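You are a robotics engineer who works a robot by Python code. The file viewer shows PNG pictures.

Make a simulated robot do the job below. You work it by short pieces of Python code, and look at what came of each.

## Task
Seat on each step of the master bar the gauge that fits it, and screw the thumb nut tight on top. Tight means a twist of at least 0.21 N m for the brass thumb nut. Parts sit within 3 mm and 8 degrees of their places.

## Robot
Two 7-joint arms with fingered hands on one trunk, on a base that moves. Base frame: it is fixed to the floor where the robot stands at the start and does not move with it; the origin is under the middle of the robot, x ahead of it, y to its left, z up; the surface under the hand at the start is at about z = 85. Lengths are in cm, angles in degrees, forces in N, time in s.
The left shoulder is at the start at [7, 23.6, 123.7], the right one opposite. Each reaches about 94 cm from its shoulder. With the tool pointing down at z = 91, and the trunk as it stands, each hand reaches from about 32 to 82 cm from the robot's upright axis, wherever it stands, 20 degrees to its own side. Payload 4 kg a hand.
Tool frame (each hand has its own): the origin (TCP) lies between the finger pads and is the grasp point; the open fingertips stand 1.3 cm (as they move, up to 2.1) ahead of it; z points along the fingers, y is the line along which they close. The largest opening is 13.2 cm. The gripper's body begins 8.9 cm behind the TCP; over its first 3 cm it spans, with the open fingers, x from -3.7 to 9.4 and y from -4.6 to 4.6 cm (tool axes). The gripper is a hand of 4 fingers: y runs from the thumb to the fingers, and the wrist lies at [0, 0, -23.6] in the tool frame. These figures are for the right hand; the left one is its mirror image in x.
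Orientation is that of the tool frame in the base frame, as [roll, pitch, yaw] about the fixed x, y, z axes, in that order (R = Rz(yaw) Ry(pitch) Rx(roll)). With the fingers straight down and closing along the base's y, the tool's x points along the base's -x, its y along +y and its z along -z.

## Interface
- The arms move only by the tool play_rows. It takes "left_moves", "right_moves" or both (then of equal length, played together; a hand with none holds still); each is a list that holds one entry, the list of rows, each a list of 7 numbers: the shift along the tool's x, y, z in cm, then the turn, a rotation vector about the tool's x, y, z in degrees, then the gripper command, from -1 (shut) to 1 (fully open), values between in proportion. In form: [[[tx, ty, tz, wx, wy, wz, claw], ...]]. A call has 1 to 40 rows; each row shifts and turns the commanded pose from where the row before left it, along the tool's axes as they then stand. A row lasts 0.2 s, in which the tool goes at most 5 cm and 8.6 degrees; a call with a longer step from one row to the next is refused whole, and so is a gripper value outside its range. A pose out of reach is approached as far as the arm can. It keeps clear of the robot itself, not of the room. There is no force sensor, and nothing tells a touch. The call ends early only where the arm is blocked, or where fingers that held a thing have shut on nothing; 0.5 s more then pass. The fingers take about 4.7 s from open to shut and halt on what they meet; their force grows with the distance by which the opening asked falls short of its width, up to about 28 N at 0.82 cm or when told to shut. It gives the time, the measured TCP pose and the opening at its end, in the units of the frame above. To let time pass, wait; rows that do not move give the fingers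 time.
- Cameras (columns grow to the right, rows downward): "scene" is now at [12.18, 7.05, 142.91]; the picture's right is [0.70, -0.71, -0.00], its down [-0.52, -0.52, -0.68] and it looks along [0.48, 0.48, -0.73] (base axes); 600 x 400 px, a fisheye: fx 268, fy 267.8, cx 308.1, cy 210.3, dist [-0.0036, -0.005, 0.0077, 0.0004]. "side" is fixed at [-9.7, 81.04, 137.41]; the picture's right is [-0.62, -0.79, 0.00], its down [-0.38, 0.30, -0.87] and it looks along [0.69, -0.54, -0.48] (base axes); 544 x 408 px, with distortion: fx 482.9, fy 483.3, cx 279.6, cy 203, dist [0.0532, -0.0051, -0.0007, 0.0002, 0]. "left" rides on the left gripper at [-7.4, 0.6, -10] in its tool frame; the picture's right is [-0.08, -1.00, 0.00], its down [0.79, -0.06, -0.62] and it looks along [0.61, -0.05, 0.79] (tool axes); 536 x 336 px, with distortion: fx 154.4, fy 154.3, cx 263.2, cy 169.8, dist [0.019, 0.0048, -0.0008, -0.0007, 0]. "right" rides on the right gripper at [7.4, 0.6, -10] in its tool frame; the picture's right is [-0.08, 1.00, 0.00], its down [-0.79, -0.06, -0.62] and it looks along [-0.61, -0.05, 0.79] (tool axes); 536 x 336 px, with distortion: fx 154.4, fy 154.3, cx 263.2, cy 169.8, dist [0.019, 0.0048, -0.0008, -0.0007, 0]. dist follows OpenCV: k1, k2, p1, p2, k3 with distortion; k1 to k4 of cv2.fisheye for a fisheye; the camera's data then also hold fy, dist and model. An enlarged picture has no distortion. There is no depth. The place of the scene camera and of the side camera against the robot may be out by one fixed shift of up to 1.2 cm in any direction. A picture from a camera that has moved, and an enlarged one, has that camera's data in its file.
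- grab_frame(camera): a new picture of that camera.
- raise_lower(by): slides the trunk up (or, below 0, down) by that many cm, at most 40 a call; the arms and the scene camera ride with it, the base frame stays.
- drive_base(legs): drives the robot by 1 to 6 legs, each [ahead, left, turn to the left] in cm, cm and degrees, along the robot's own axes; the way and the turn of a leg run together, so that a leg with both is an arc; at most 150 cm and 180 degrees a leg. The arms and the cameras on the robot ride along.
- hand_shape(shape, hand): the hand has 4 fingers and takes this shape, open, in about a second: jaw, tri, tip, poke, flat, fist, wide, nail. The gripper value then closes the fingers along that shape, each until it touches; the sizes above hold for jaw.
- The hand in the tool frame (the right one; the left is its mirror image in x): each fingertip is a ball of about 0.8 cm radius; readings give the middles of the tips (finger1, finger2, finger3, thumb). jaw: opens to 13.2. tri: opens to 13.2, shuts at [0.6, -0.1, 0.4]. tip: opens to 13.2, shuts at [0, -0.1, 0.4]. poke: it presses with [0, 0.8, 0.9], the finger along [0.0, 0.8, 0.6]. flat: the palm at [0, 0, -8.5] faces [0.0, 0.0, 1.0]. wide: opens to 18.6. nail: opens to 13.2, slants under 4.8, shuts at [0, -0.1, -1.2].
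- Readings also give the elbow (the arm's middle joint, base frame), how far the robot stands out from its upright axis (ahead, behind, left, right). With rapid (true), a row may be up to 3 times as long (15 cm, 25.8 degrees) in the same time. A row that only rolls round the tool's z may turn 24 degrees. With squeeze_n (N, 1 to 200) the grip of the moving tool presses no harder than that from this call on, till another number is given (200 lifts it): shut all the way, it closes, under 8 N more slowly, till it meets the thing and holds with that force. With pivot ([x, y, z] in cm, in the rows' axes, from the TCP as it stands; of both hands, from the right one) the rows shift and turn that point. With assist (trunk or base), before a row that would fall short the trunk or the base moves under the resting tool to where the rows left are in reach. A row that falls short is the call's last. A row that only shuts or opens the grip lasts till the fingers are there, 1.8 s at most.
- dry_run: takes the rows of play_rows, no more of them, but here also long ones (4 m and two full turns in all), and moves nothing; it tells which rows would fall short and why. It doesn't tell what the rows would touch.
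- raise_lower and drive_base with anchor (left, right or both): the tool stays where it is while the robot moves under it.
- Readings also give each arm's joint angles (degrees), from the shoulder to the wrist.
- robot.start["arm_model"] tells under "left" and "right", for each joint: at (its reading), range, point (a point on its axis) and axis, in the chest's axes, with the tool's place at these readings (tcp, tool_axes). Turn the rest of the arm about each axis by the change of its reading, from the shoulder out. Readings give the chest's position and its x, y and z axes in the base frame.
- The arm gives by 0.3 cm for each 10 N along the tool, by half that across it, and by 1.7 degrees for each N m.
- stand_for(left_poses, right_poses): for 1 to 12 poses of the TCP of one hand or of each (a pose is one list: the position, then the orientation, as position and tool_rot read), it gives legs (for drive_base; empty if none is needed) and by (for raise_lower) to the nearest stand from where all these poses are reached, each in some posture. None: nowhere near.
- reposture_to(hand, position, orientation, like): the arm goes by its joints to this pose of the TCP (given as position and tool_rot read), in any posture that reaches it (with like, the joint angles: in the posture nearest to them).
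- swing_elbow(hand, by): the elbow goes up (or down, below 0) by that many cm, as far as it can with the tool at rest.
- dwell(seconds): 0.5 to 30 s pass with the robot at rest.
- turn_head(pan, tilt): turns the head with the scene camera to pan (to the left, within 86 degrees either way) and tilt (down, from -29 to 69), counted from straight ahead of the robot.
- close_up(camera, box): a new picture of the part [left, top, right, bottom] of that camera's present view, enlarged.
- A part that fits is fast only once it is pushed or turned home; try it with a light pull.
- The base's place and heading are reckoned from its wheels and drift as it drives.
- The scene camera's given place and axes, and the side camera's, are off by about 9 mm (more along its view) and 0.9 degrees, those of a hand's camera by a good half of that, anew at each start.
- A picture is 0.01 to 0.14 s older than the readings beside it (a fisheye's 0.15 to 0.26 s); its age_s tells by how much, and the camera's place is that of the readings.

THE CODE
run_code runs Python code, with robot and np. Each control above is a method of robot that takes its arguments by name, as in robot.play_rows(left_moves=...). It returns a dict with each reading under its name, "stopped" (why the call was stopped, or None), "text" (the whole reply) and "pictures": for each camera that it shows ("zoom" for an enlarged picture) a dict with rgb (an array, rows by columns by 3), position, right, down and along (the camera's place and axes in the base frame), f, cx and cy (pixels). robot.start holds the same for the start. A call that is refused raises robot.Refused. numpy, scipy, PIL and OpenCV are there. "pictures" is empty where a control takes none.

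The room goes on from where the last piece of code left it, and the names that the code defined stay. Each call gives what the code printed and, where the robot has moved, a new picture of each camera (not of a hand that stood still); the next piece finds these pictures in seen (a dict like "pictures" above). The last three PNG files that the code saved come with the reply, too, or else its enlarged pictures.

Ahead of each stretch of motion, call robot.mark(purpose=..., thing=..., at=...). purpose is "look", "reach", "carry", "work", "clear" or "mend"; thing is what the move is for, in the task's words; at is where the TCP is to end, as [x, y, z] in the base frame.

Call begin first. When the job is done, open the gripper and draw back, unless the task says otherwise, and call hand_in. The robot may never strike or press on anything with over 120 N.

Request:
begin()

```text
The code runs in /workdir/runs/start0.
time_s: 0.0
left_position: [34.34, 44.41, 120.06]
left_tool_rot: [-179.9, -0.1, 180.0]
left_grip_width: 13.19
left_shape: jaw
left_fingertips: [[-2.35, 7.49, 0.53], [-0.02, 7.43, 0.49], [2.3, 7.41, 0.56], [0.06, -7.55, 0.43]]
left_joint angles: [13.5, 144.2, -2.8, 118.7, -71.1, 52.2, -150.4]
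left_elbow: [3.48, 43.97, 151.54]
right_position: [40.38, 7.73, 120.99]
right_tool_rot: [-179.9, 0.0, -180.0]
right_grip_width: 13.21
right_shape: jaw
right_fingertips: [[2.35, 7.3, 0.49], [0.02, 7.46, 0.41], [-2.26, 7.39, 0.48], [0.04, -7.52, 0.41]]
right_joint angles: [147.4, -0.3, -106.2, 94.1, -67.6, 56.0, 97.5]
right_elbow: [26.13, -20.33, 152.41]
trunk travel left (down, up): [-71.6, 22.4]
robot x, y, heading: [-0.09, 0.04, -0.3]
stands out: [45.1, 28.8, 52.7, 29.7]
chest position: [0.2, 0.22, 123.62]
chest axes: [[1.0, 0.0, -0.0022], [0.0, 1.0, -0.0017], [0.0022, 0.0017, 1.0]]
head pan, tilt: [44.7, 46.9]
at 0 s; pictures: scene, right, left, side
```

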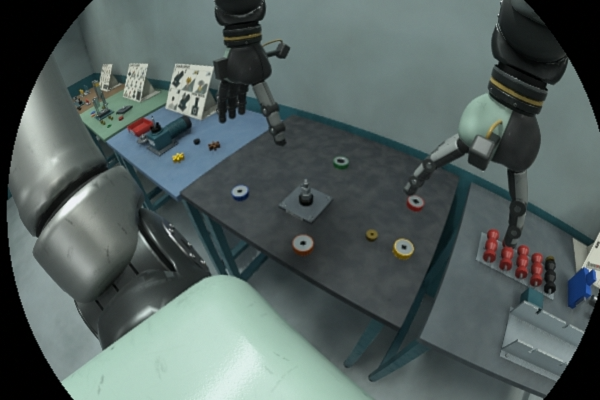

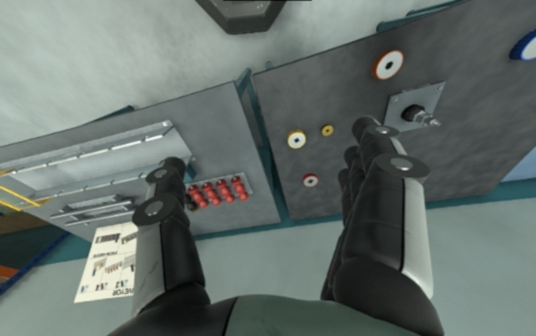

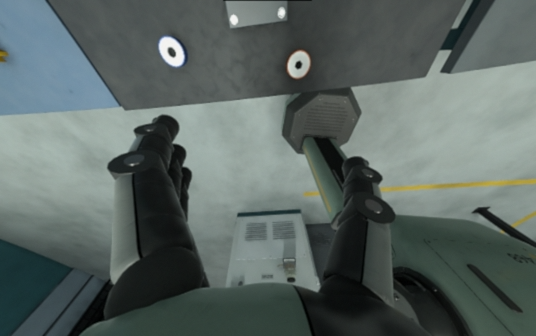

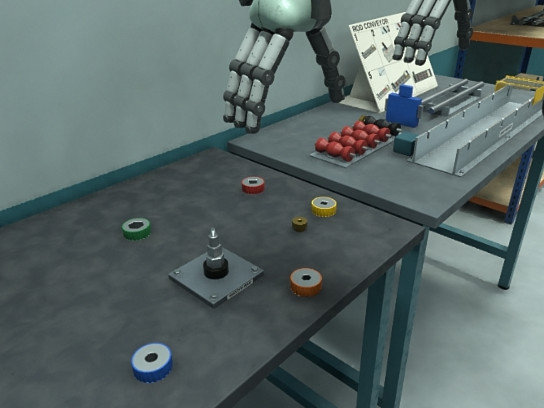

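```python
import numpy as np, cv2
from PIL import Image
S=robot.start
print({k:v for k,v in S.items() if k not in('pictures','text')})
for k,p in S['pictures'].items(): print(k,{a:b for a,b in p.items() if a!='rgb'})
def save(n,p): Image.fromarray(p['rgb'] if isinstance(p,dict) else p).save(n)
r=robot.close_up(camera='side',box=[160,215,280,305]); z1=r['pictures']['zoom']; print({a:b for a,b in z1.items() if a!='rgb'}, z1['rgb'].shape)
r=robot.close_up(camera='scene',box=[270,170,345,225]); z2=r['pictures']['zoom']
```

```text
{'stopped': None, 'time_s': 0.0, 'left_position': [34.34, 44.41, 120.06], 'left_tool_rot': [-179.9, -0.1, 180.0], 'left_grip_width': 13.19, 'left_shape': 'jaw', 'left_fingertips': [[-2.35, 7.49, 0.53], [-0.02, 7.43, 0.49], [2.3, 7.41, 0.56], [0.06, -7.55, 0.43]], 'left_joint angles': [13.5, 144.2, -2.8, 118.7, -71.1, 52.2, -150.4], 'left_elbow': [3.48, 43.97, 151.54], 'right_position': [40.38, 7.73, 120.99], 'right_tool_rot': [-179.9, 0.0, -180.0], 'right_grip_width': 13.21, 'right_shape': 'jaw', 'right_fingertips': [[2.35, 7.3, 0.49], [0.02, 7.46, 0.41], [-2.26, 7.39, 0.48], [0.04, -7.52, 0.41]], 'right_joint angles': [147.4, -0.3, -106.2, 94.1, -67.6, 56.0, 97.5], 'right_elbow': [26.13, -20.33, 152.41], 'trunk travel left (down, up)': [-71.6, 22.4], 'robot x, y, heading': [-0.09, 0.04, -0.3], 'stands out': [45.1, 28.8, 52.7, 29.7], 'chest position': [0.2, 0.22, 123.62], 'chest axes': [[1.0, 0.0, -0.0022], [0.0, 1.0, -0.0017], [0.0022, 0.0017, 1.0]], 'head pan, tilt': [44.7, 46.9], 'arm_model': {'left': {'at': [13.53, 144.21, -2.82, 118.65, -71.1, 52.17, -150.35], 'range': [[-66.0, 170.0], [-23.0, 147.0], [-147.0, 147.0], [2.0, 144.0], [-84.0, 84.0], [-115.0, 115.0], [-172.0, 172.0]], 'point': [[6.73, 16.01, 0.07], [6.73, 23.34, 0.08], [4.74, 29.42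, 8.31], [3.15, 43.73, 28.15], [30.69, 38.53, 25.15], [33.78, 43.93, 20.36], [33.8, 43.94, 14.86]], 'axis': [[0.0, -1.0, -0.0017], [0.9717, -0.0004, 0.236], [0.1915, -0.5835, -0.7892], [0.0901, 0.8112, -0.5778], [-0.3006, -0.531, -0.7923], [-0.8691, 0.4946, -0.0017], [-0.0034, -0.0026, 1.0]], 'slides': [False, False, False, False, False, False, False], 'tcp': [33.86, 43.99, -3.28], 'tool_axes': [[-1.0, -0.0001, -0.0034], [-0.0001, 1.0, 0.0026], [0.0034, 0.0026, -1.0]]}, 'right': {'at': [147.42, -0.27, -106.17, 94.07, -67.56, 55.97, 97.46], 'range': [[-66.0, 170.0], [-23.0, 147.0], [-147.0, 147.0], [2.0, 144.0], [-84.0, 84.0], [-115.0, 115.0], [-172.0, 172.0]], 'point': [[6.73, -16.44, 0.01], [6.73, -23.77, 0.0], [12.32, -23.73, 8.79], [26.1, -20.64, 28.84], [33.26, 6.43, 25.53], [39.73, 7.29, 21.16], [39.75, 7.3, 15.66]], 'axis': [[0.0, -1.0, -0.0017], [0.8438, 0.0009, -0.5366], [0.5366, 0.0033, 0.8438], [-0.8112, 0.2776, 0.5147], [0.5517, 0.0715, 0.831], [-0.1305, 0.9915, 0.0014], [0.0037, 0.0019, -1.0]], 'slides': [False, False, False, False, False, False, False], 'tcp': [39.82, 7.33, -2.47], 'tool_axes': [[-1.0, -0.0006, -0.0037], [-0.0006, 1.0, 0.0019], [0.0037, 0.0019, -1.0]]}}}
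scene {'position': array([ 12.18,   7.05, 142.91]), 'right': array([ 7.036e-01, -7.106e-01, -3.000e-04]), 'down': array([-0.5204, -0.515 , -0.6812]), 'along': array([ 0.4839,  0.4794, -0.7321]), 'f': 268.0, 'cx': 308.1, 'cy': 210.3, 'fy': 267.8, 'dist': array([-0.0036, -0.005 ,  0.0077,  0.0004]), 'model': 'fisheye', 'age_s': 0.247}
right {'position': array([ 32.85,   8.2 , 130.98]), 'right': array([ 0.0758,  0.9971, -0.0021]), 'down': array([ 0.7851, -0.0584,  0.6165]), 'along': array([ 0.6147, -0.0483, -0.7872]), 'f': 154.4, 'cx': 263.2, 'cy': 169.8, 'fy': 154.3, 'dist': array([ 0.019 ,  0.0048, -0.0008, -0.0007,  0.    ]), 'model': 'radial', 'age_s': 0.04}
left {'position': array([ 41.86,  44.89, 130.1 ]), 'right': array([ 0.0758, -0.9971,  0.0017]), 'down': array([-0.7846, -0.0587,  0.6172]), 'along': array([-0.6153, -0.048 , -0.7868]), 'f': 154.4, 'cx': 263.2, 'cy': 169.8, 'fy': 154.3, 'dist': array([ 0.019 ,  0.0048, -0.0008, -0.0007,  0.    ]), 'model': 'radial', 'age_s': 0.038}
side {'position': array([ -9.7 ,  81.04, 137.41]), 'right': array([-0.6158, -0.7879,  0.    ]), 'down': array([-0.3817,  0.2983, -0.8748]), 'along': array([ 0.6893, -0.5387, -0.4845]), 'f': 482.9, 'cx': 279.6, 'cy': 203.0, 'fy': 483.3, 'dist': array([ 0.0532, -0.0051, -0.0007,  0.0002,  0.    ]), 'model': 'radial', 'age_s': 0.067}
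{'position': array([ -9.7 ,  81.04, 137.41]), 'right': array([-0.6158, -0.7879,  0.    ]), 'down': array([-0.3817,  0.2983, -0.8748]), 'along': array([ 0.6893, -0.5387, -0.4845]), 'f': 2196.2, 'cx': 542.1, 'cy': -53.9, 'age_s': 0.067} (410, 544, 3)
at 0 s; pictures: 002_zoom.png, 003_zoom.png
```

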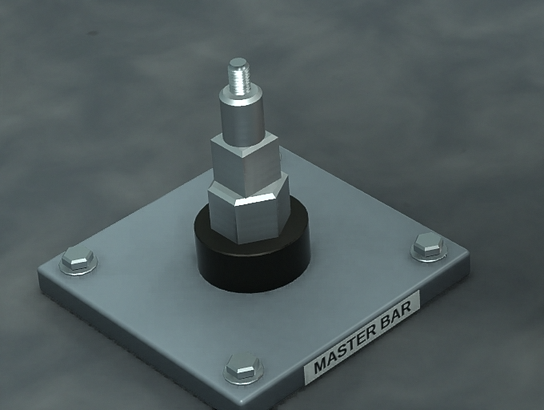

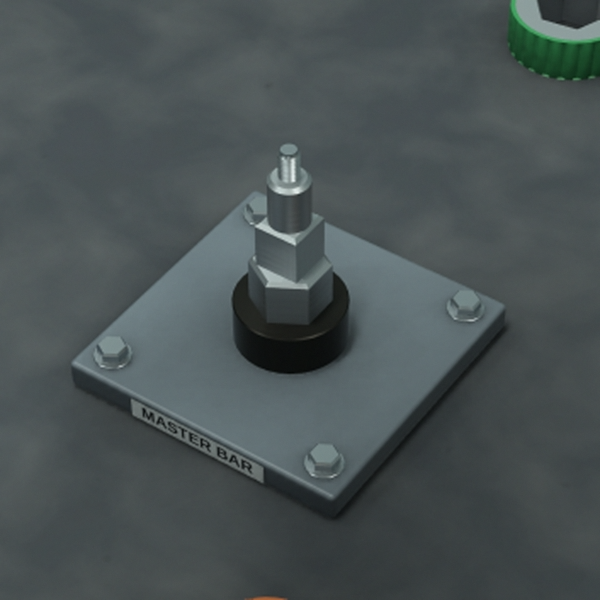

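```python
side_px={'green':(136,228),'red':(253,185),'yellow':(323,206),'nut':(299,224),'orange':(306,281),'blue':(152,362),'bar':(214,253)}
scene_px={'green':(341,162),'red':(415,203),'yellow':(403,249),'nut':(371,235),'orange':(303,244),'blue':(240,192),'bar':(306,193)}
Z={}
for n,(u,v) in side_px.items():
    h=34 if n!='bar' else 40
    Z['side',n]=robot.close_up(camera='side',box=[u-h,v-h*0.75,u+h,v+h*.75])['pictures']['zoom']
for n,(u,v) in scene_px.items():
    h=20
    Z['scene',n]=robot.close_up(camera='scene',box=[u-h,v-h,u+h,v+h])['pictures']['zoom']
for k,z in Z.items(): print(k,z['rgb'].shape,z['f'],z['cx'],z['cy'], z['along'])
def mosaic(ims,nc):
    h=max(i.shape[0] for i in ims); w=max(i.shape[1] for i in ims)
    nr=(len(ims)+nc-1)//nc
    M=np.zeros((h*nr,w*nc,3),np.uint8)
    for k,i in enumerate(ims):
        M[k//nc*h:k//nc*h+i.shape[0],k%nc*w:k%nc*w+i.shape[1]]=i
    return M
names=['green','red','yellow','nut','orange','blue']
save('m1.png',mosaic([Z['side',n]['rgb'] for n in names],3))
save('m2.png',mosaic([Z['scene',n]['rgb'] for n in names],3))
```

```text
('side', 'green') (410, 544, 3) 3891.7 1423.1 3.8 [ 0.6893 -0.5387 -0.4845]
('side', 'red') (410, 544, 3) 3868.7 484.9 348.6 [ 0.6893 -0.5387 -0.4845]
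('side', 'yellow') (410, 544, 3) 3868.7 -75.3 180.7 [ 0.6893 -0.5387 -0.4845]
('side', 'nut') (410, 544, 3) 3868.7 116.6 36.8 [ 0.6893 -0.5387 -0.4845]
('side', 'orange') (410, 544, 3) 3868.7 60.9 -418.4 [ 0.6893 -0.5387 -0.4845]
('side', 'blue') (410, 544, 3) 3901.3 1293.9 -1068.0 [ 0.6893 -0.5387 -0.4845]
('side', 'bar') (410, 544, 3) 3292.0 718.2 -135.7 [ 0.6893 -0.5387 -0.4845]
('scene', 'green') (600, 600, 3) 2238.2 16.6 714.4 [ 0.4839  0.4794 -0.7321]
('scene', 'red') (600, 600, 3) 2238.2 -652.6 366.9 [ 0.4839  0.4794 -0.7321]
('scene', 'yellow') (600, 600, 3) 2238.2 -542.9 -47.2 [ 0.4839  0.4794 -0.7321]
('scene', 'nut') (600, 600, 3) 2238.2 -241.8 84.7 [ 0.4839  0.4794 -0.7321]
('scene', 'orange') (600, 600, 3) 2238.2 343.1 14.4 [ 0.4839  0.4794 -0.7321]
('scene', 'blue') (600, 600, 3) 2238.2 887.9 459.8 [ 0.4839  0.4794 -0.7321]
('scene', 'bar') (600, 600, 3) 2238.2 317.7 445.8 [ 0.4839  0.4794 -0.7321]
at 0 s; pictures: m1.png, m2.png
```

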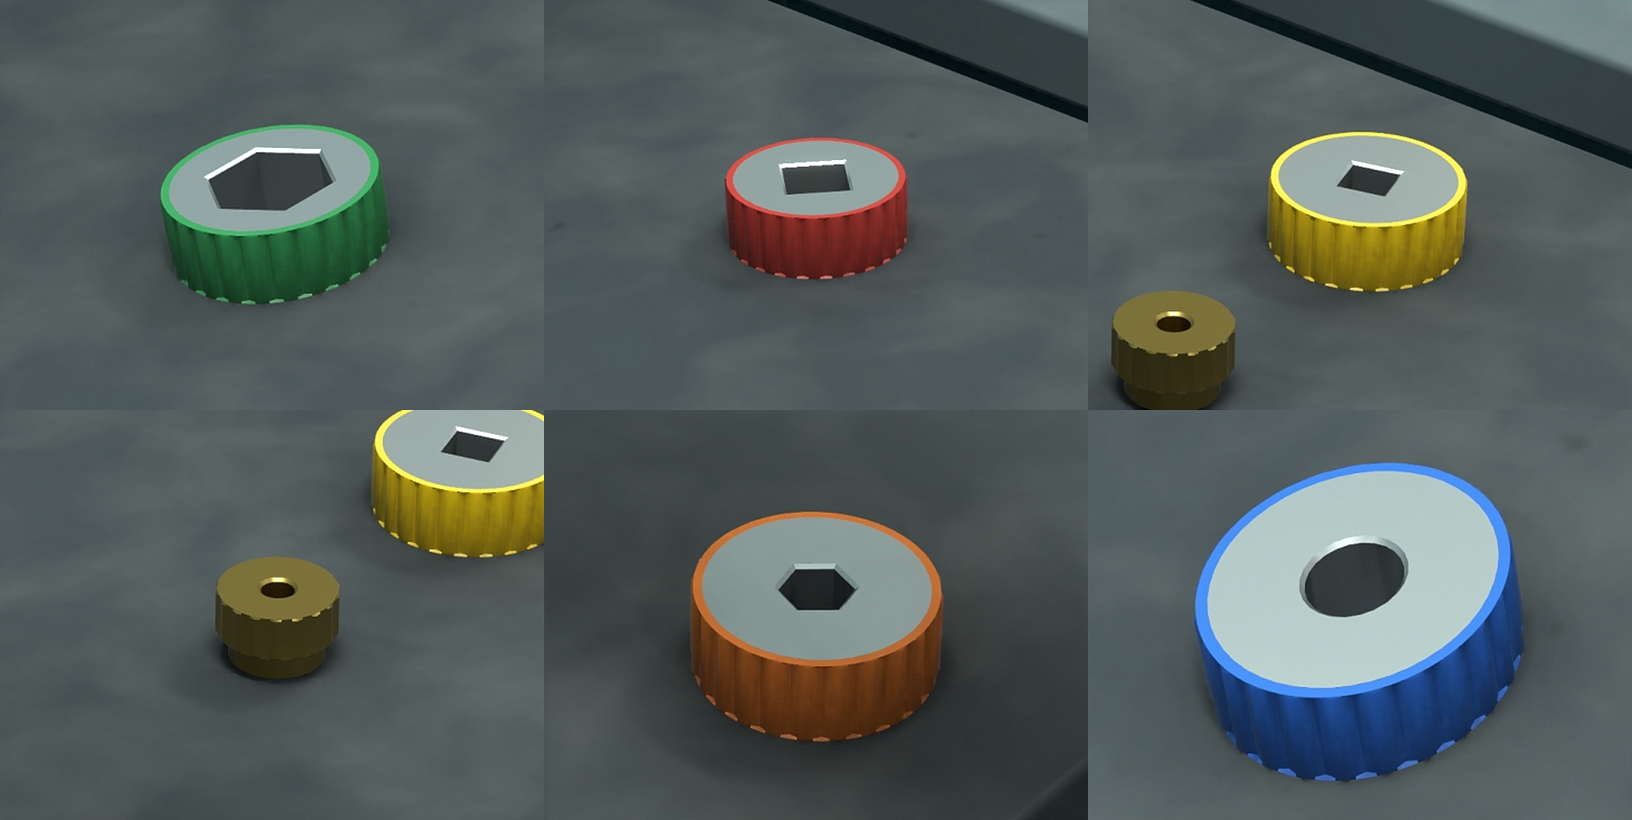

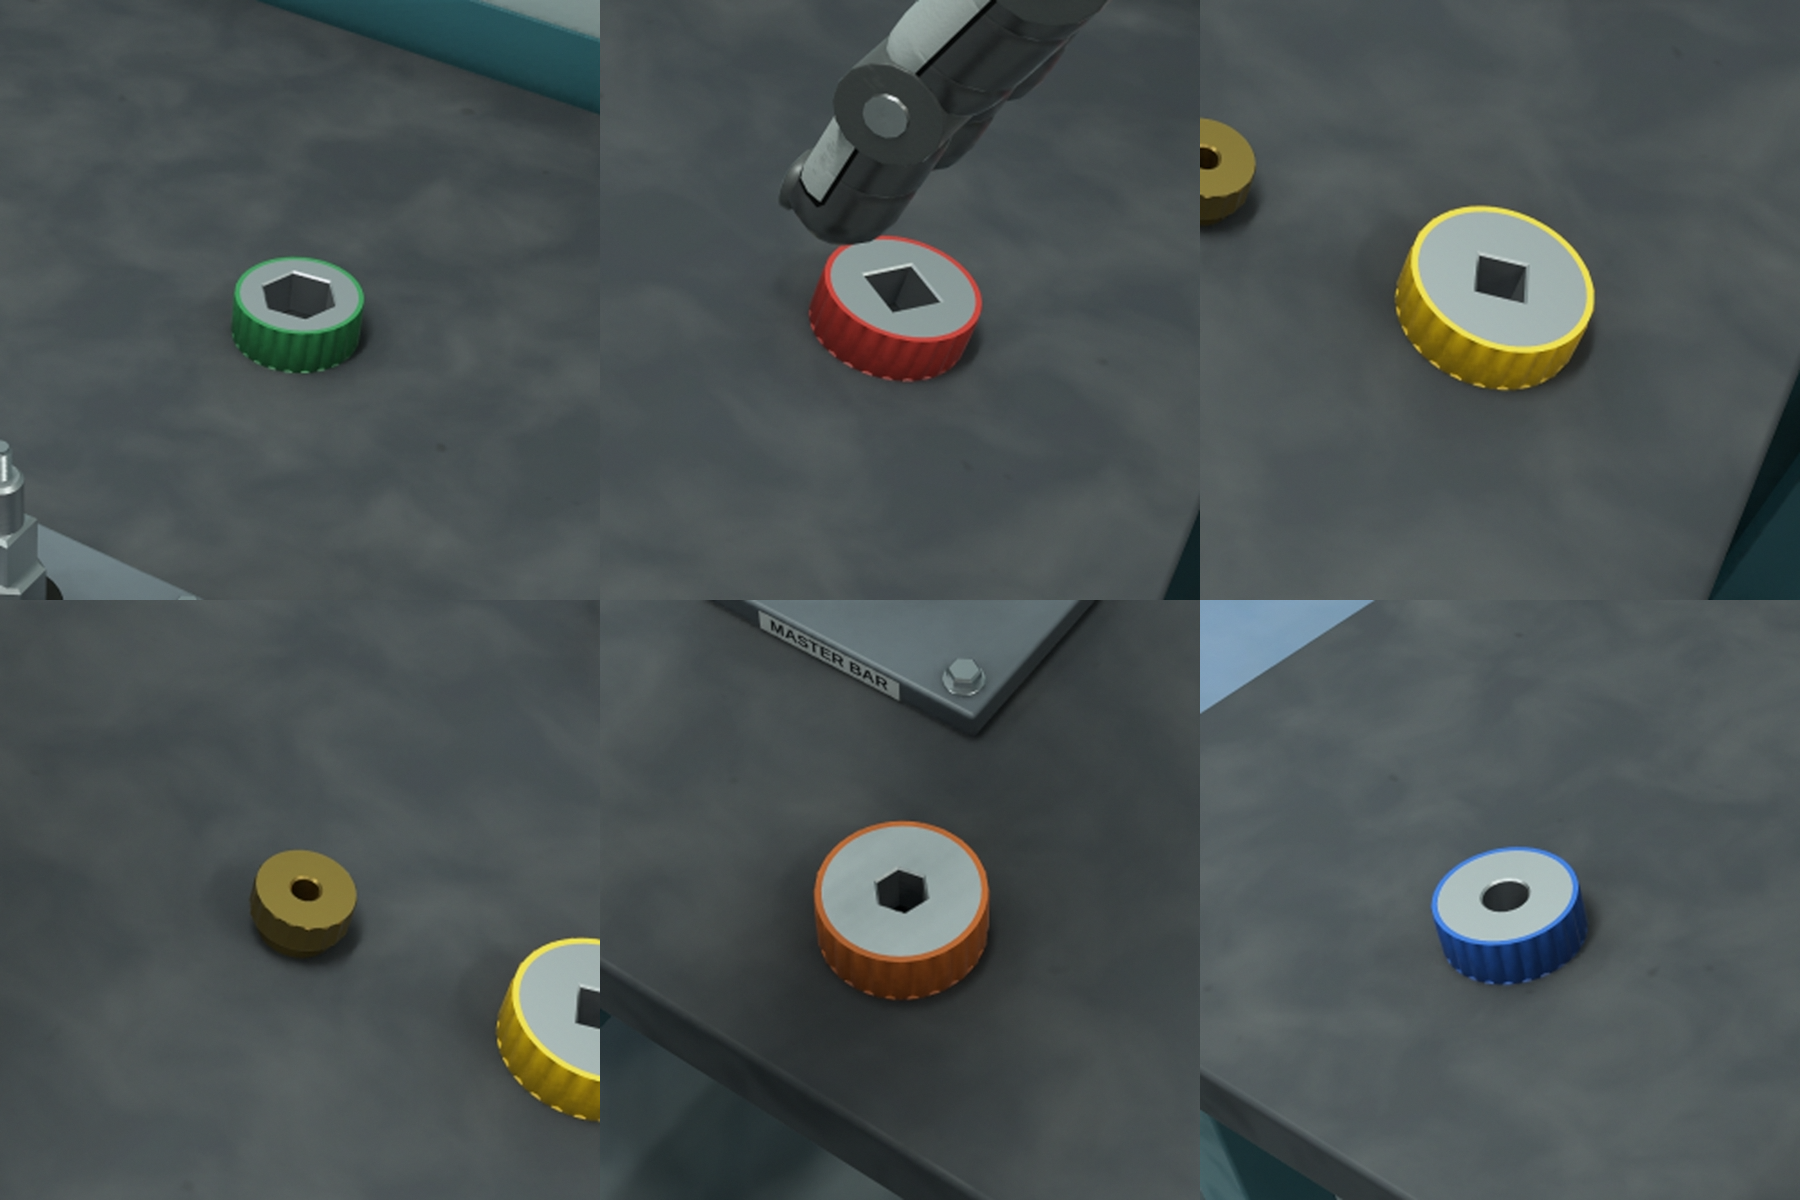

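```python
right_px={'red':(310,180),'yellow':(296,139),'nut':(327,130),'orange':(388,65),'bar':(417,110)}
left_px={'blue':(172,51),'orange':(298,65),'bar':(257,25)}
for n,(u,v) in right_px.items():
    h=40 if n!='bar' else 55
    Z['right',n]=robot.close_up(camera='right',box=[u-h,v-h*0.627,u+h,v+h*.627])['pictures']['zoom']
for n,(u,v) in left_px.items():
    h=40
    Z['left',n]=robot.close_up(camera='left',box=[u-h,max(0,v-h*0.627),u+h,v+h*.627])['pictures']['zoom']
for k,z in Z.items():
    if k[0] in('left','right'): print(k,z['rgb'].shape,z['f'],z['cx'],z['cy'], z['position'],z['along'])
save('m1.png',mosaic([Z['right',n]['rgb'] for n in right_px]+[Z['left',n]['rgb'] for n in left_px],3))
save('m2.png',cv2.resize(Z['side','bar']['rgb'],None,fx=2.5,fy=2.5,interpolation=cv2.INTER_CUBIC))
save('m3.png',cv2.resize(Z['scene','bar']['rgb'],None,fx=2,fy=2,interpolation=cv2.INTER_CUBIC))
```

```text
('right', 'red') (332, 536, 3) 1021.7 -40.4 98.3 [ 32.85   8.2  130.98] [ 0.6147 -0.0483 -0.7872]
('right', 'yellow') (332, 536, 3) 1021.7 51.7 368.9 [ 32.85   8.2  130.98] [ 0.6147 -0.0483 -0.7872]
('right', 'nut') (332, 536, 3) 1023.3 -151.7 428.1 [ 32.85   8.2  130.98] [ 0.6147 -0.0483 -0.7872]
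('right', 'orange') (332, 536, 3) 1028.1 -540.0 844.7 [ 32.85   8.2  130.98] [ 0.6147 -0.0483 -0.7872]
('right', 'bar') (332, 536, 3) 746.3 -450.4 447.9 [ 32.85   8.2  130.98] [ 0.6147 -0.0483 -0.7872]
('left', 'blue') (332, 536, 3) 1038.0 864.8 944.8 [ 41.86  44.89 130.1 ] [-0.6153 -0.048  -0.7868]
('left', 'orange') (332, 536, 3) 1045.3 34.7 865.2 [ 41.86  44.89 130.1 ] [-0.6153 -0.048  -0.7868]
('left', 'bar') (332, 536, 3) 1050.5 308.8 1119.3 [ 41.86  44.89 130.1 ] [-0.6153 -0.048  -0.7868]
at 0 s; pictures: m1.png, m2.png, m3.png
```

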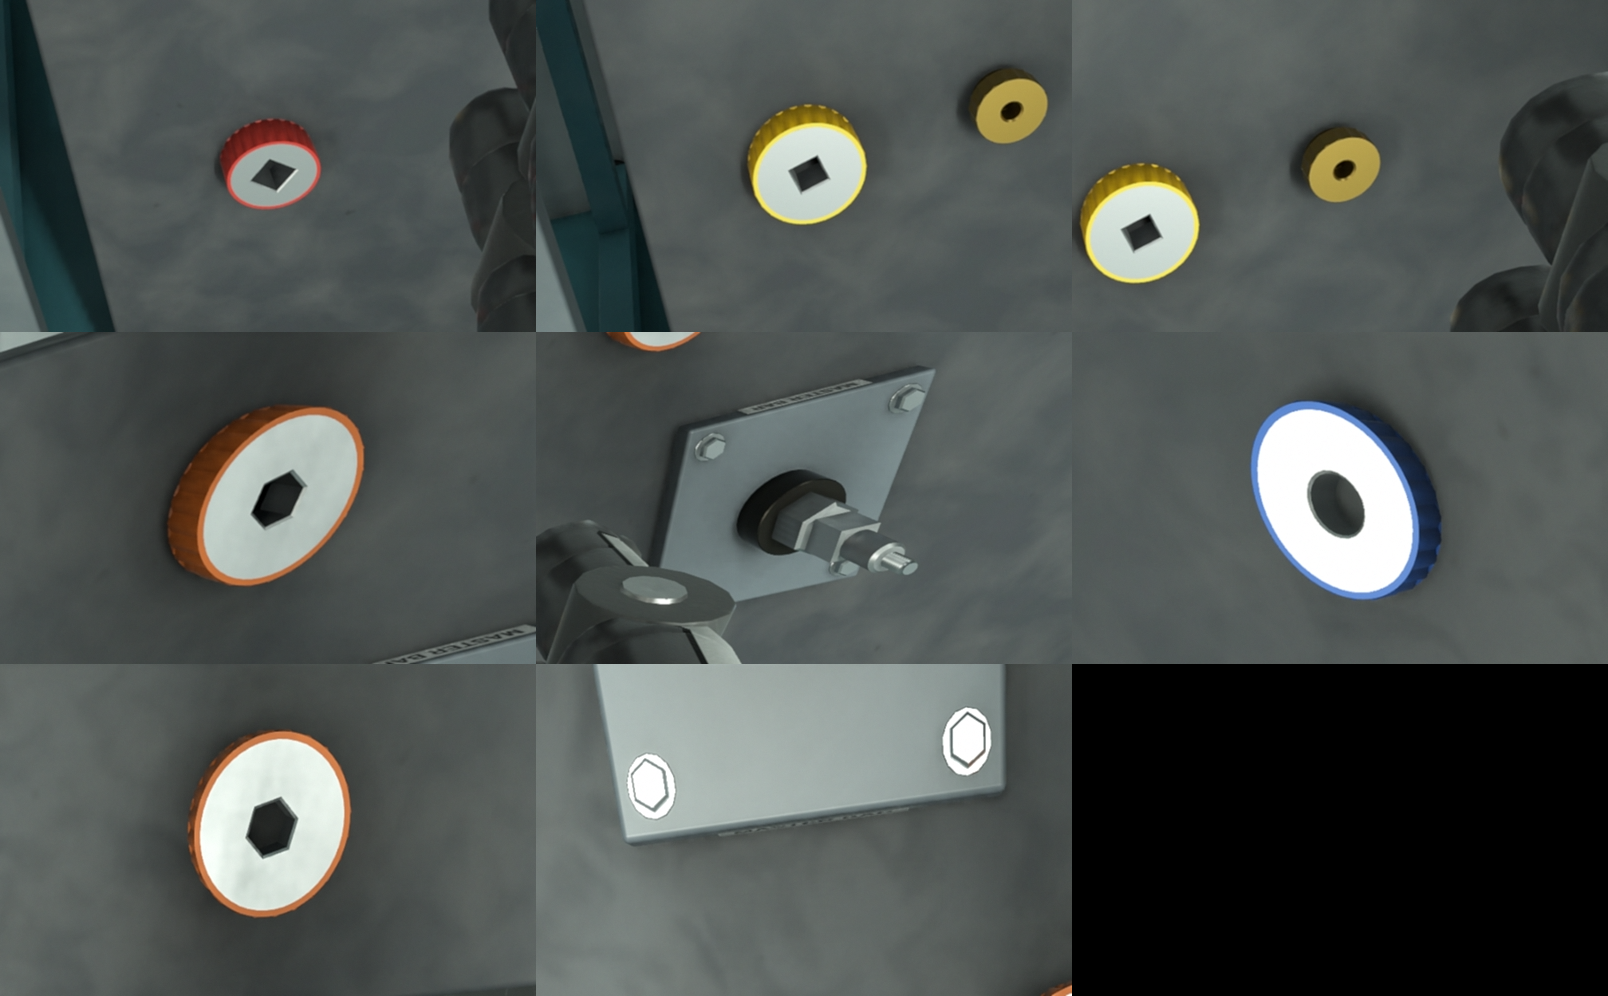

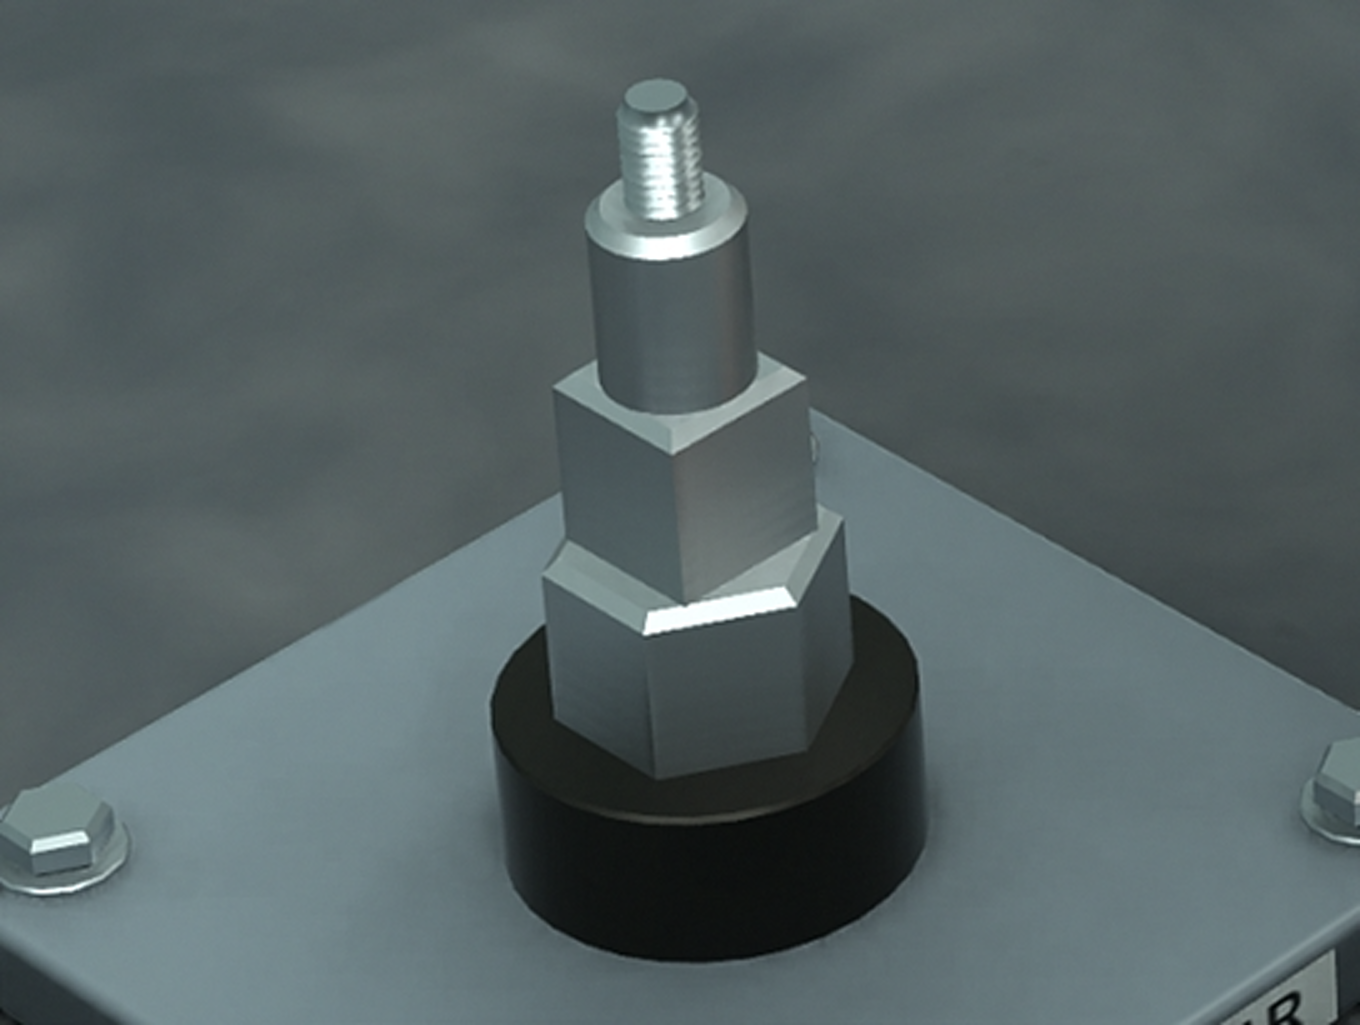

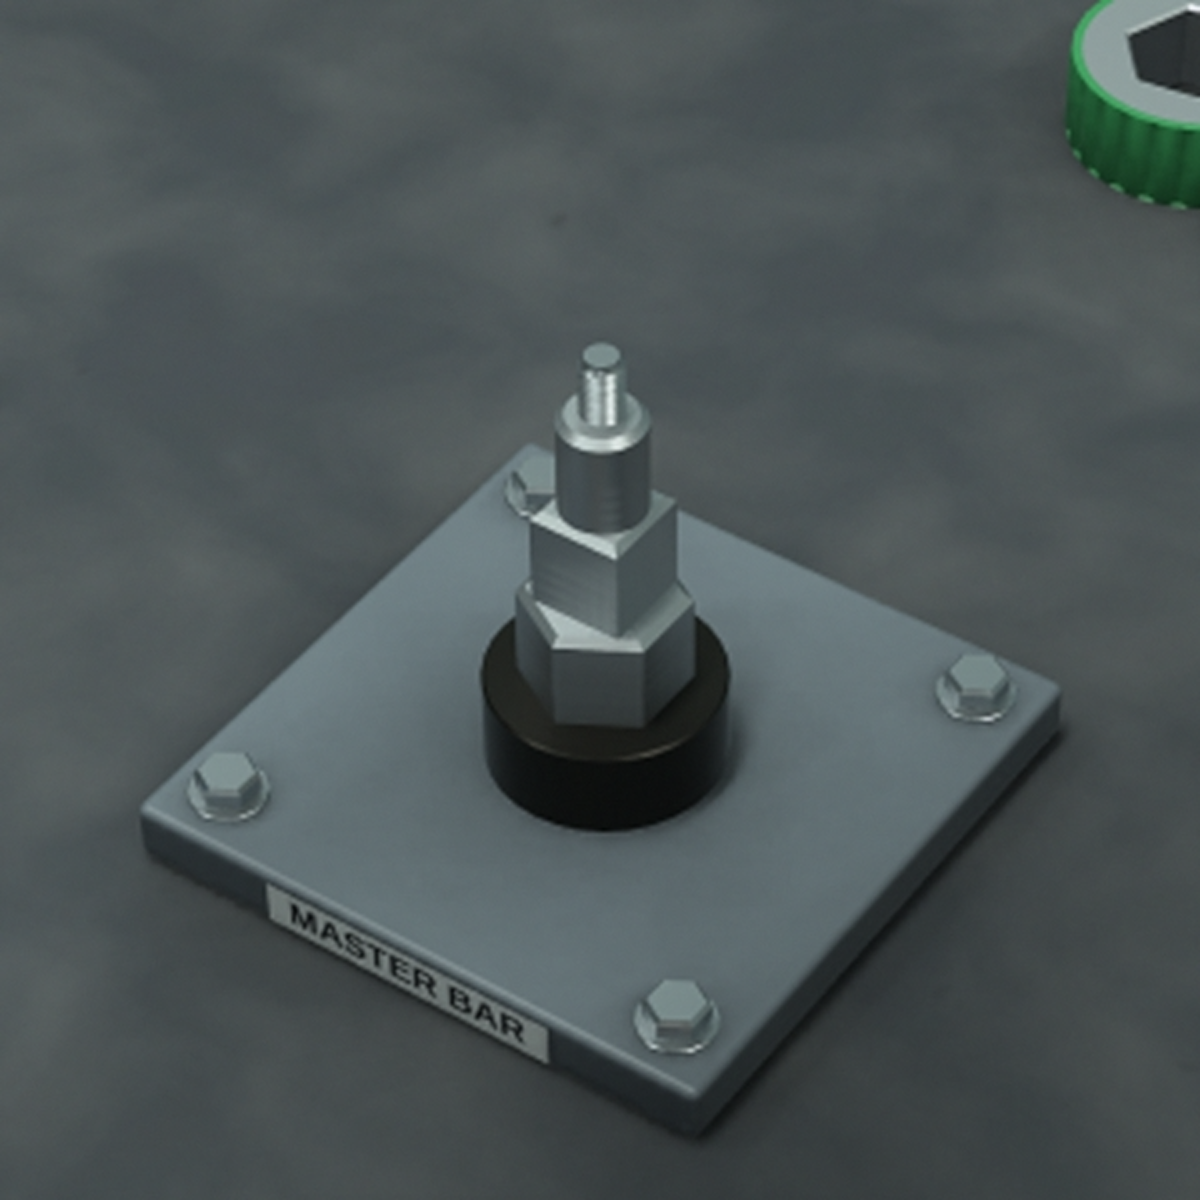

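```python
from scipy.spatial.transform import Rotation as Rot
from scipy.optimize import least_squares
def camRT(z,c=None):
    R=np.array([z['right'],z['down'],z['along']],float).T
    U,_,Vt=np.linalg.svd(R); R=U@Vt
    p=np.array(z['position'],float)
    if c is not None:
        p=p+R@c[:3]; R=R@Rot.from_rotvec(np.radians(c[3:6])).as_matrix()
    return R,p
def proj(z,P,c=None):
    R,p=camRT(z,c); q=(np.atleast_2d(P)-p)@R
    return np.c_[z['f']*q[:,0]/q[:,2]+z['cx'],z['f']*q[:,1]/q[:,2]+z['cy']]
def rays(z,uv,c=None):
    R,p=camRT(z,c); uv=np.atleast_2d(uv).astype(float)
    d=np.c_[(uv[:,0]-z['cx'])/z['f'],(uv[:,1]-z['cy'])/z['f'],np.ones(len(uv))]@R.T
    return p,d
def back(z,uv,h,c=None):
    p,d=rays(z,uv,c); return p+d*((h-p[2])/d[:,2])[:,None]
obs=[('side','green','green',(270.5,179.5)),('side','red','red',(272,177.3)),('side','yellow','yellow',(282.3,178.7)),('side','nut','nut',(278,177)),('side','orange','orange',(273,177)),('side','blue','blue',(266,166)),
('scene','green','green',(299,295)),('scene','red','red',(302.5,288)),('scene','yellow','yellow',(301.5,278)),('scene','nut','nut',(306,288)),('scene','orange','orange',(301.5,290)),('scene','blue','blue',(305,295)),
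('right','red','red',(274,175)),('right','yellow','yellow',(273,174)),('right','nut','nut',(272.5,170)),('right','orange','orange',(279,167)),
('left','blue','blue',(264,172)),('left','orange','orange',(272,163)),
('side','bar','tip',(656/2.5,96/2.5)),('scene','bar','tip',(601.5/2,355/2)),('right','bar','tip',(909.5-536,568-332)),
('side','bar','bFL',(55/2.5,813/2.5)),
('scene','bar','bNL',(227/2,771/2)),('scene','bar','bNR',(677/2,1000/2)),('scene','bar','bFR',(979/2,672/2)),
('right','bar','bNR',(713-536,448-332)),('right','bar','bNL',(911-536,400-332)),
('left','bar','bNL',(649-536,784-664)),('left','bar','bNR',(968-536,738-664)),
('side','z1','bFL',(77,255)),('side','z1','bNL',(242,363)),('side','z1','bNR',(429,241))]
Z['side','z1']=z1
pn=sorted({o[2] for o in obs if sum(q[2]==o[2] and q[0]!=o[0] for q in obs)>0})
def tri(lst):
    A=np.zeros((3,3));b=np.zeros(3)
    for z,uv,c in lst:
        p,d=rays(z,uv,c); d=d[0]/np.linalg.norm(d[0]); M=np.eye(3)-np.outer(d,d); A+=M;b+=M@p
    return np.linalg.solve(A,b)
P0={n:tri([(Z[o[0],o[1]],o[3],None) for o in obs if o[2]==n]) for n in pn}
cams=['side','scene','right','left']
def res(x):
    C=dict(zip(cams,x[:24].reshape(4,6))); P=dict(zip(pn,x[24:].reshape(-1,3)))
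    r=[]
    for cam,im,n,uv in obs:
        if n in P: r+=list((proj(Z[cam,im],P[n],C[cam])[0]-uv)/1.0)
    for cam in cams:
        s=1 if cam in('side','scene') else .5
        r+=list(C[cam][:3]/(np.array([.7,.7,.9])*(1 if s==1 else .4)))+list(C[cam][3:]/(.55*s))
    zs=np.array([P[n][2] for n in['green','red','blue','yellow','orange']]); r+=list((zs-zs.mean())/0.05)
    r.append((P['bNL'][2]-P['bNR'][2])/.03)
    return np.array(r)
s=least_squares(res,np.r_[np.zeros(24),np.concatenate([P0[n] for n in pn])])
C=dict(zip(cams,s.x[:24].reshape(4,6))); P=dict(zip(pn,s.x[24:].reshape(-1,3)))
np.set_printoptions(precision=3,suppress=True,linewidth=160)
print(C); 
for n in pn: print(n,P0[n],P[n])
print(s.fun)
```

```text
{'side': array([ 0.451, -0.803, -0.084, -0.162, -0.068,  0.105]), 'scene': array([-0.418,  0.503, -0.044,  0.189, -0.317, -0.026]), 'right': array([-0.041,  0.091,  0.362, -0.154, -0.182,  0.255]), 'left': array([-0.151,  0.11 ,  0.034, -0.049, -0.023, -0.143])}
bNL [45.522 51.313 86.585] [45.374 51.22  86.866]
bNR [47.234 41.861 86.63 ] [47.085 41.82  86.876]
blue [39.592 65.01  86.463] [39.071 64.851 87.177]
green [74.583 52.398 86.143] [73.099 52.367 87.164]
nut [54.407 25.689 86.756] [54.06  25.589 87.197]
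orange [39.301 36.739 86.945] [39.171 36.706 87.176]
red [74.958 22.911 86.711] [74.396 22.841 87.181]
tip [51.125 47.613 95.006] [50.92  47.363 95.299]
yellow [56.926 16.633 86.691] [56.484 16.625 87.189]
[ 0.101 -0.04   0.116  0.198 -0.315 -0.097  0.073  0.139  0.475  0.184  0.065  0.2   -0.099 -0.246 -0.29  -0.426  0.113  0.263  0.32  -0.053 -0.331 -0.619
  0.418 -0.612 -0.692  0.11   0.025 -0.316  0.347 -0.075 -0.329  0.394  0.086  0.22  -0.179  0.027 -0.195 -0.196  0.089  0.036 -0.124 -0.536 -0.401  0.549
  0.133  1.079  0.765  0.737  0.066 -0.316 -0.212 -0.224  0.228  0.044 -0.026 -0.898 -0.614  0.158  0.644 -1.147 -0.093 -0.295 -0.123  0.192 -0.598  0.718
 -0.049  0.343 -0.576 -0.047 -0.146  0.325  1.005 -0.562 -0.663  0.926 -0.54   0.394  0.096 -0.178 -0.083 -0.521 -0.274  0.082 -0.014  0.224 -0.018 -0.336]
at 0 s; pictures: none, as the robot has not moved
```

```python
zs,zc=Z['side','bar'],Z['scene','bar']
def fitpoly(n,obsl,x0):
    def f(x):
        r=[]
        for z,c,lev,uv in obsl:
            a=np.radians(x[3]+360/n*np.arange(n))
            V=np.c_[x[0]+x[2]*np.cos(a),x[1]+x[2]*np.sin(a),np.full(n,x[4+lev])]
            d=proj(z,V,c)-uv; r+=list(d[np.argmin((d**2).sum(1))])
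        return np.array(r)
    best=min((least_squares(f,[x0[0],x0[1],x0[2],a]+list(x0[3:])) for a in np.arange(0,360/n,10)),key=lambda s:s.cost)
    x=best.x; x[3]%=360/n
    return x,np.sqrt(np.mean(best.fun**2))
A=lambda uv:(np.array(uv)+.5)/2.5-.5
B=lambda uv:(np.array(uv)+.5)/2-.5
cs,cc=C['side'],C['scene']
sq=[(zs,cs,0,A(u)) for u in[(554,387),(674,453),(806,378)]]+[(zs,cs,1,A(u)) for u in[(686,602),(818,530)]]+[(zc,cc,0,B(u)) for u in[(530,518),(617,557),(676,500)]]+[(zc,cc,1,B(u)) for u in[(619,636),(678,580)]]
print('square',fitpoly(4,sq,[50.9,47.4,1.2,91.8,90]))
hx=[(zs,cs,0,A(u)) for u in[(543,574),(645,635),(797,608),(843,518)]]+[(zs,cs,1,A(u)) for u in[(555,716),(657,779),(806,752),(854,660)]]+[(zc,cc,0,B(u)) for u in[(516,596),(553,649),(644,652),(695,602)]]+[(zc,cc,1,B(u)) for u in[(556,722),(645,725),(696,674)]]
print('hex',fitpoly(6,hx,[50.9,47.4,1.6,89.8,88]))
def hole(name,n,a,b):
    o=[(Z['side',name],cs,0,np.array(u)) for u in a]+[(Z['scene',name],cc,0,np.array(u)) for u in b]
    print(name,fitpoly(n,o,[P[name][0],P[name][1],1.4,87.2]))
hole('green',6,[(206,178),(257,148),(320,149),(335,181),(286,211),(220,210)],[(262,287),(294,271),(331,280),(336,305),(305,320),(267,311)])
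hole('red',4,[(779-544,164),(846-544,160),(853-544,190),(786-544,195)],[(263,274),(312,263),(342,301),(293,312)])
hole('yellow',4,[(1353-1088,161),(1404-1088,170),(1388-1088,197),(1337-1088,187)],[(277,252),(329,262),(327,305),(274,294)])
hole('orange',6,[(794-544,564-410),(838-544,564-410),(859-544,588-410),(839-544,611-410),(796-544,611-410),(775-544,588-410)],[(274,278),(298,267),(326,277),(329,301),(303,314),(276,303)])
# diameters
for n,pts in {'green':[(161,193),(379,165)],'red':[(726-544,181),(907-544,175)],'blue':[(1196-1088,608-410),(1511-1088,548-410)],'nut':[(216,180),(339,180)]}.items():
    q=back(Z['side',n],pts,P[n][2],cs); print(n,np.linalg.norm(q[:,:2]-P[n][:2],axis=1))
q=back(Z['side','blue'],[(1299-1088,586-410),(1409-1088,566-410)],87.18,cs); print('blue hole',np.linalg.norm(q[0]-q[1]))
def circ(c,r,h,n=90):
    a=np.linspace(0,2*np.pi,n); return np.c_[c[0]+r*np.cos(a),c[1]+r*np.sin(a),np.full(n,h)]
def poly(c,r,a0,n,h):
    a=np.radians(a0+360/n*np.arange(n+1)); return np.c_[c[0]+r*np.cos(a),c[1]+r*np.sin(a),np.full(n+1,h)]
def overlay(z,curves,c,s=2,col=(255,0,255)):
    im=cv2.resize(z['rgb'],None,fx=s,fy=s,interpolation=cv2.INTER_CUBIC)
    for cu in curves:
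        uv=((proj(z,cu,c)+.5)*s-.5)
        cv2.polylines(im,[np.round(uv*16).astype(np.int32)],False,col,1,cv2.LINE_AA,4)
    return im
# heights along the axis for front points of circles
def front(z,c,ctr,uvl,uvr,uvf):
    def f(x):
        q=back(z,[uvl,uvr,uvf],x[1],c); return np.linalg.norm(q[:,:2]-ctr[:2],axis=1)-x[0]
    return least_squares(f,[1,ctr[2]]).x
t=P['tip']
print('round top',front(zs,cs,np.r_[t[:2],93.8],A((585,218)),A((748,210)),A((668,260))))
print('round bot',front(zs,cs,np.r_[t[:2],92],A((597,372)),A((759,364)),A((676,414))))
print('stud bot',front(zs,cs,np.r_[t[:2],94],A((623,198)),A((705,195)),A((665,220))))
print('collar top',front(zs,cs,np.r_[t[:2],88],A((491,705)),A((919,680)),A((700,824))))
print('collar bot',front(zs,cs,np.r_[t[:2],86],A((504,845)),A((929,820)),A((705,962))))
print('red bot',front(Z['side','red'],cs,np.r_[P['red'][:2],85],(728-544,240),(908-544,232),(817-544,279)))
print('nut knurl bot',front(Z['side','nut'],cs,np.r_[P['nut'][:2],86],(216,216),(339,216),(278,250)))
print('nut bot',front(Z['side','nut'],cs,np.r_[P['nut'][:2],85],(228,243),(326,243),(278,269)))
```

```text
square (array([50.912, 47.36 ,  1.247, 55.462, 91.945, 90.124]), np.float64(0.5397758615284521))
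hex (array([50.928, 47.354,  1.542, 10.339, 89.919, 88.165]), np.float64(0.5550456334409666))
green (array([73.11 , 52.355,  1.65 , 49.084, 87.152]), np.float64(0.993824225853992))
red (array([74.403, 22.84 ,  1.388, 15.518, 87.19 ]), np.float64(0.4310031363459459))
yellow (array([56.474, 16.622,  1.063, 74.64 , 87.196]), np.float64(1.0177240554156974))
orange (array([39.177, 36.712,  0.909, 50.158, 87.16 ]), np.float64(0.8566153973716152))
green [2.631 2.632]
red [2.643 2.672]
blue [2.618 2.643]
nut [1.585 1.547]
blue hole 1.8373733548373832
round top [ 0.799 93.908]
round bot [ 0.802 92.099]
stud bot [ 0.403 94.12 ]
collar top [ 2.17  88.098]
collar bot [ 2.175 86.378]
red bot [ 2.669 85.224]
nut knurl bot [ 1.572 86.006]
nut bot [ 1.256 85.237]
at 0 s; pictures: none, as the robot has not moved
```

```python
def rawray(p,uv,c=None):
    K=np.array([[p['f'],0,p['cx']],[0,p.get('fy',p['f']),p['cy']],[0,0,1]]); uv=np.array(uv,float).reshape(-1,1,2)
    n=(cv2.fisheye.undistortPoints(uv,K,np.array(p['dist'])) if p.get('model')=='fisheye' else cv2.undistortPoints(uv,K,np.array(p['dist']))).reshape(-1,2)
    R,o=camRT(p,c); return o,np.c_[n,np.ones(len(n))]@R.T
def rawback(p,uv,h,c=None):
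    o,d=rawray(p,uv,c); return o+d*((h-o[2])/d[:,2])[:,None]
sp=S['pictures']
print('table',rawback(sp['scene'],[(181,191),(400,327),(459,178)],85.2,cc))
print('feet',rawback(sp['scene'],[(347,364),(372,379),(240,278)],2,cc))
print('base',rawback(sp['left'],[(283,135),(297,153),(345,143),(361,113),(350,90)],3,C['left']))
def pose(p,yaw): return [float(p[0]),float(p[1]),float(p[2]),180,0,float((180+yaw+180)%360-180)]
L=[pose([73.1,52.4,86.8],-16),pose([73.1,52.4,98],-16),pose([50.9,47.4,99],5),pose([50.9,47.4,89.5],5),pose([74.4,22.8,86.8],-30),pose([74.4,22.8,98],-30),pose([39.1,64.9,86.8],10),pose([54,25.6,87],0)]
print(robot.stand_for(left_poses=L)['text'])
print(robot.stand_for(left_poses=L[:4]+[L[6]],right_poses=[L[2],L[3],L[4],L[5],L[7]])['text'])
save('m1.png',cv2.resize(sp['left']['rgb'],None,fx=2,fy=2,interpolation=cv2.INTER_CUBIC))
save('m2.png',cv2.resize(sp['scene']['rgb'],None,fx=2,fy=2,interpolation=cv2.INTER_CUBIC))
```

```text
table [[ 25.094  82.799  85.2  ]
 [ 38.558   5.077  85.2  ]
 [101.541  16.488  85.2  ]]
feet [[42.63  10.956  2.   ]
 [44.848 -4.235  2.   ]
 [35.859 90.126  2.   ]]
base [[-17.28   22.822   3.   ]
 [-34.802   6.43    3.   ]
 [-20.908 -35.061   3.   ]
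 [  6.241 -36.76    3.   ]
 [ 21.794 -20.805   3.   ]]
legs: [[7.5, 7.5, 0.0], [0.0, 0.0, -30.0]]
by: 0.0
legs: [[22.5, 37.5, 0.0]]
by: 20.0
at 0 s; pictures: scene, side, m1.png, m2.png
```

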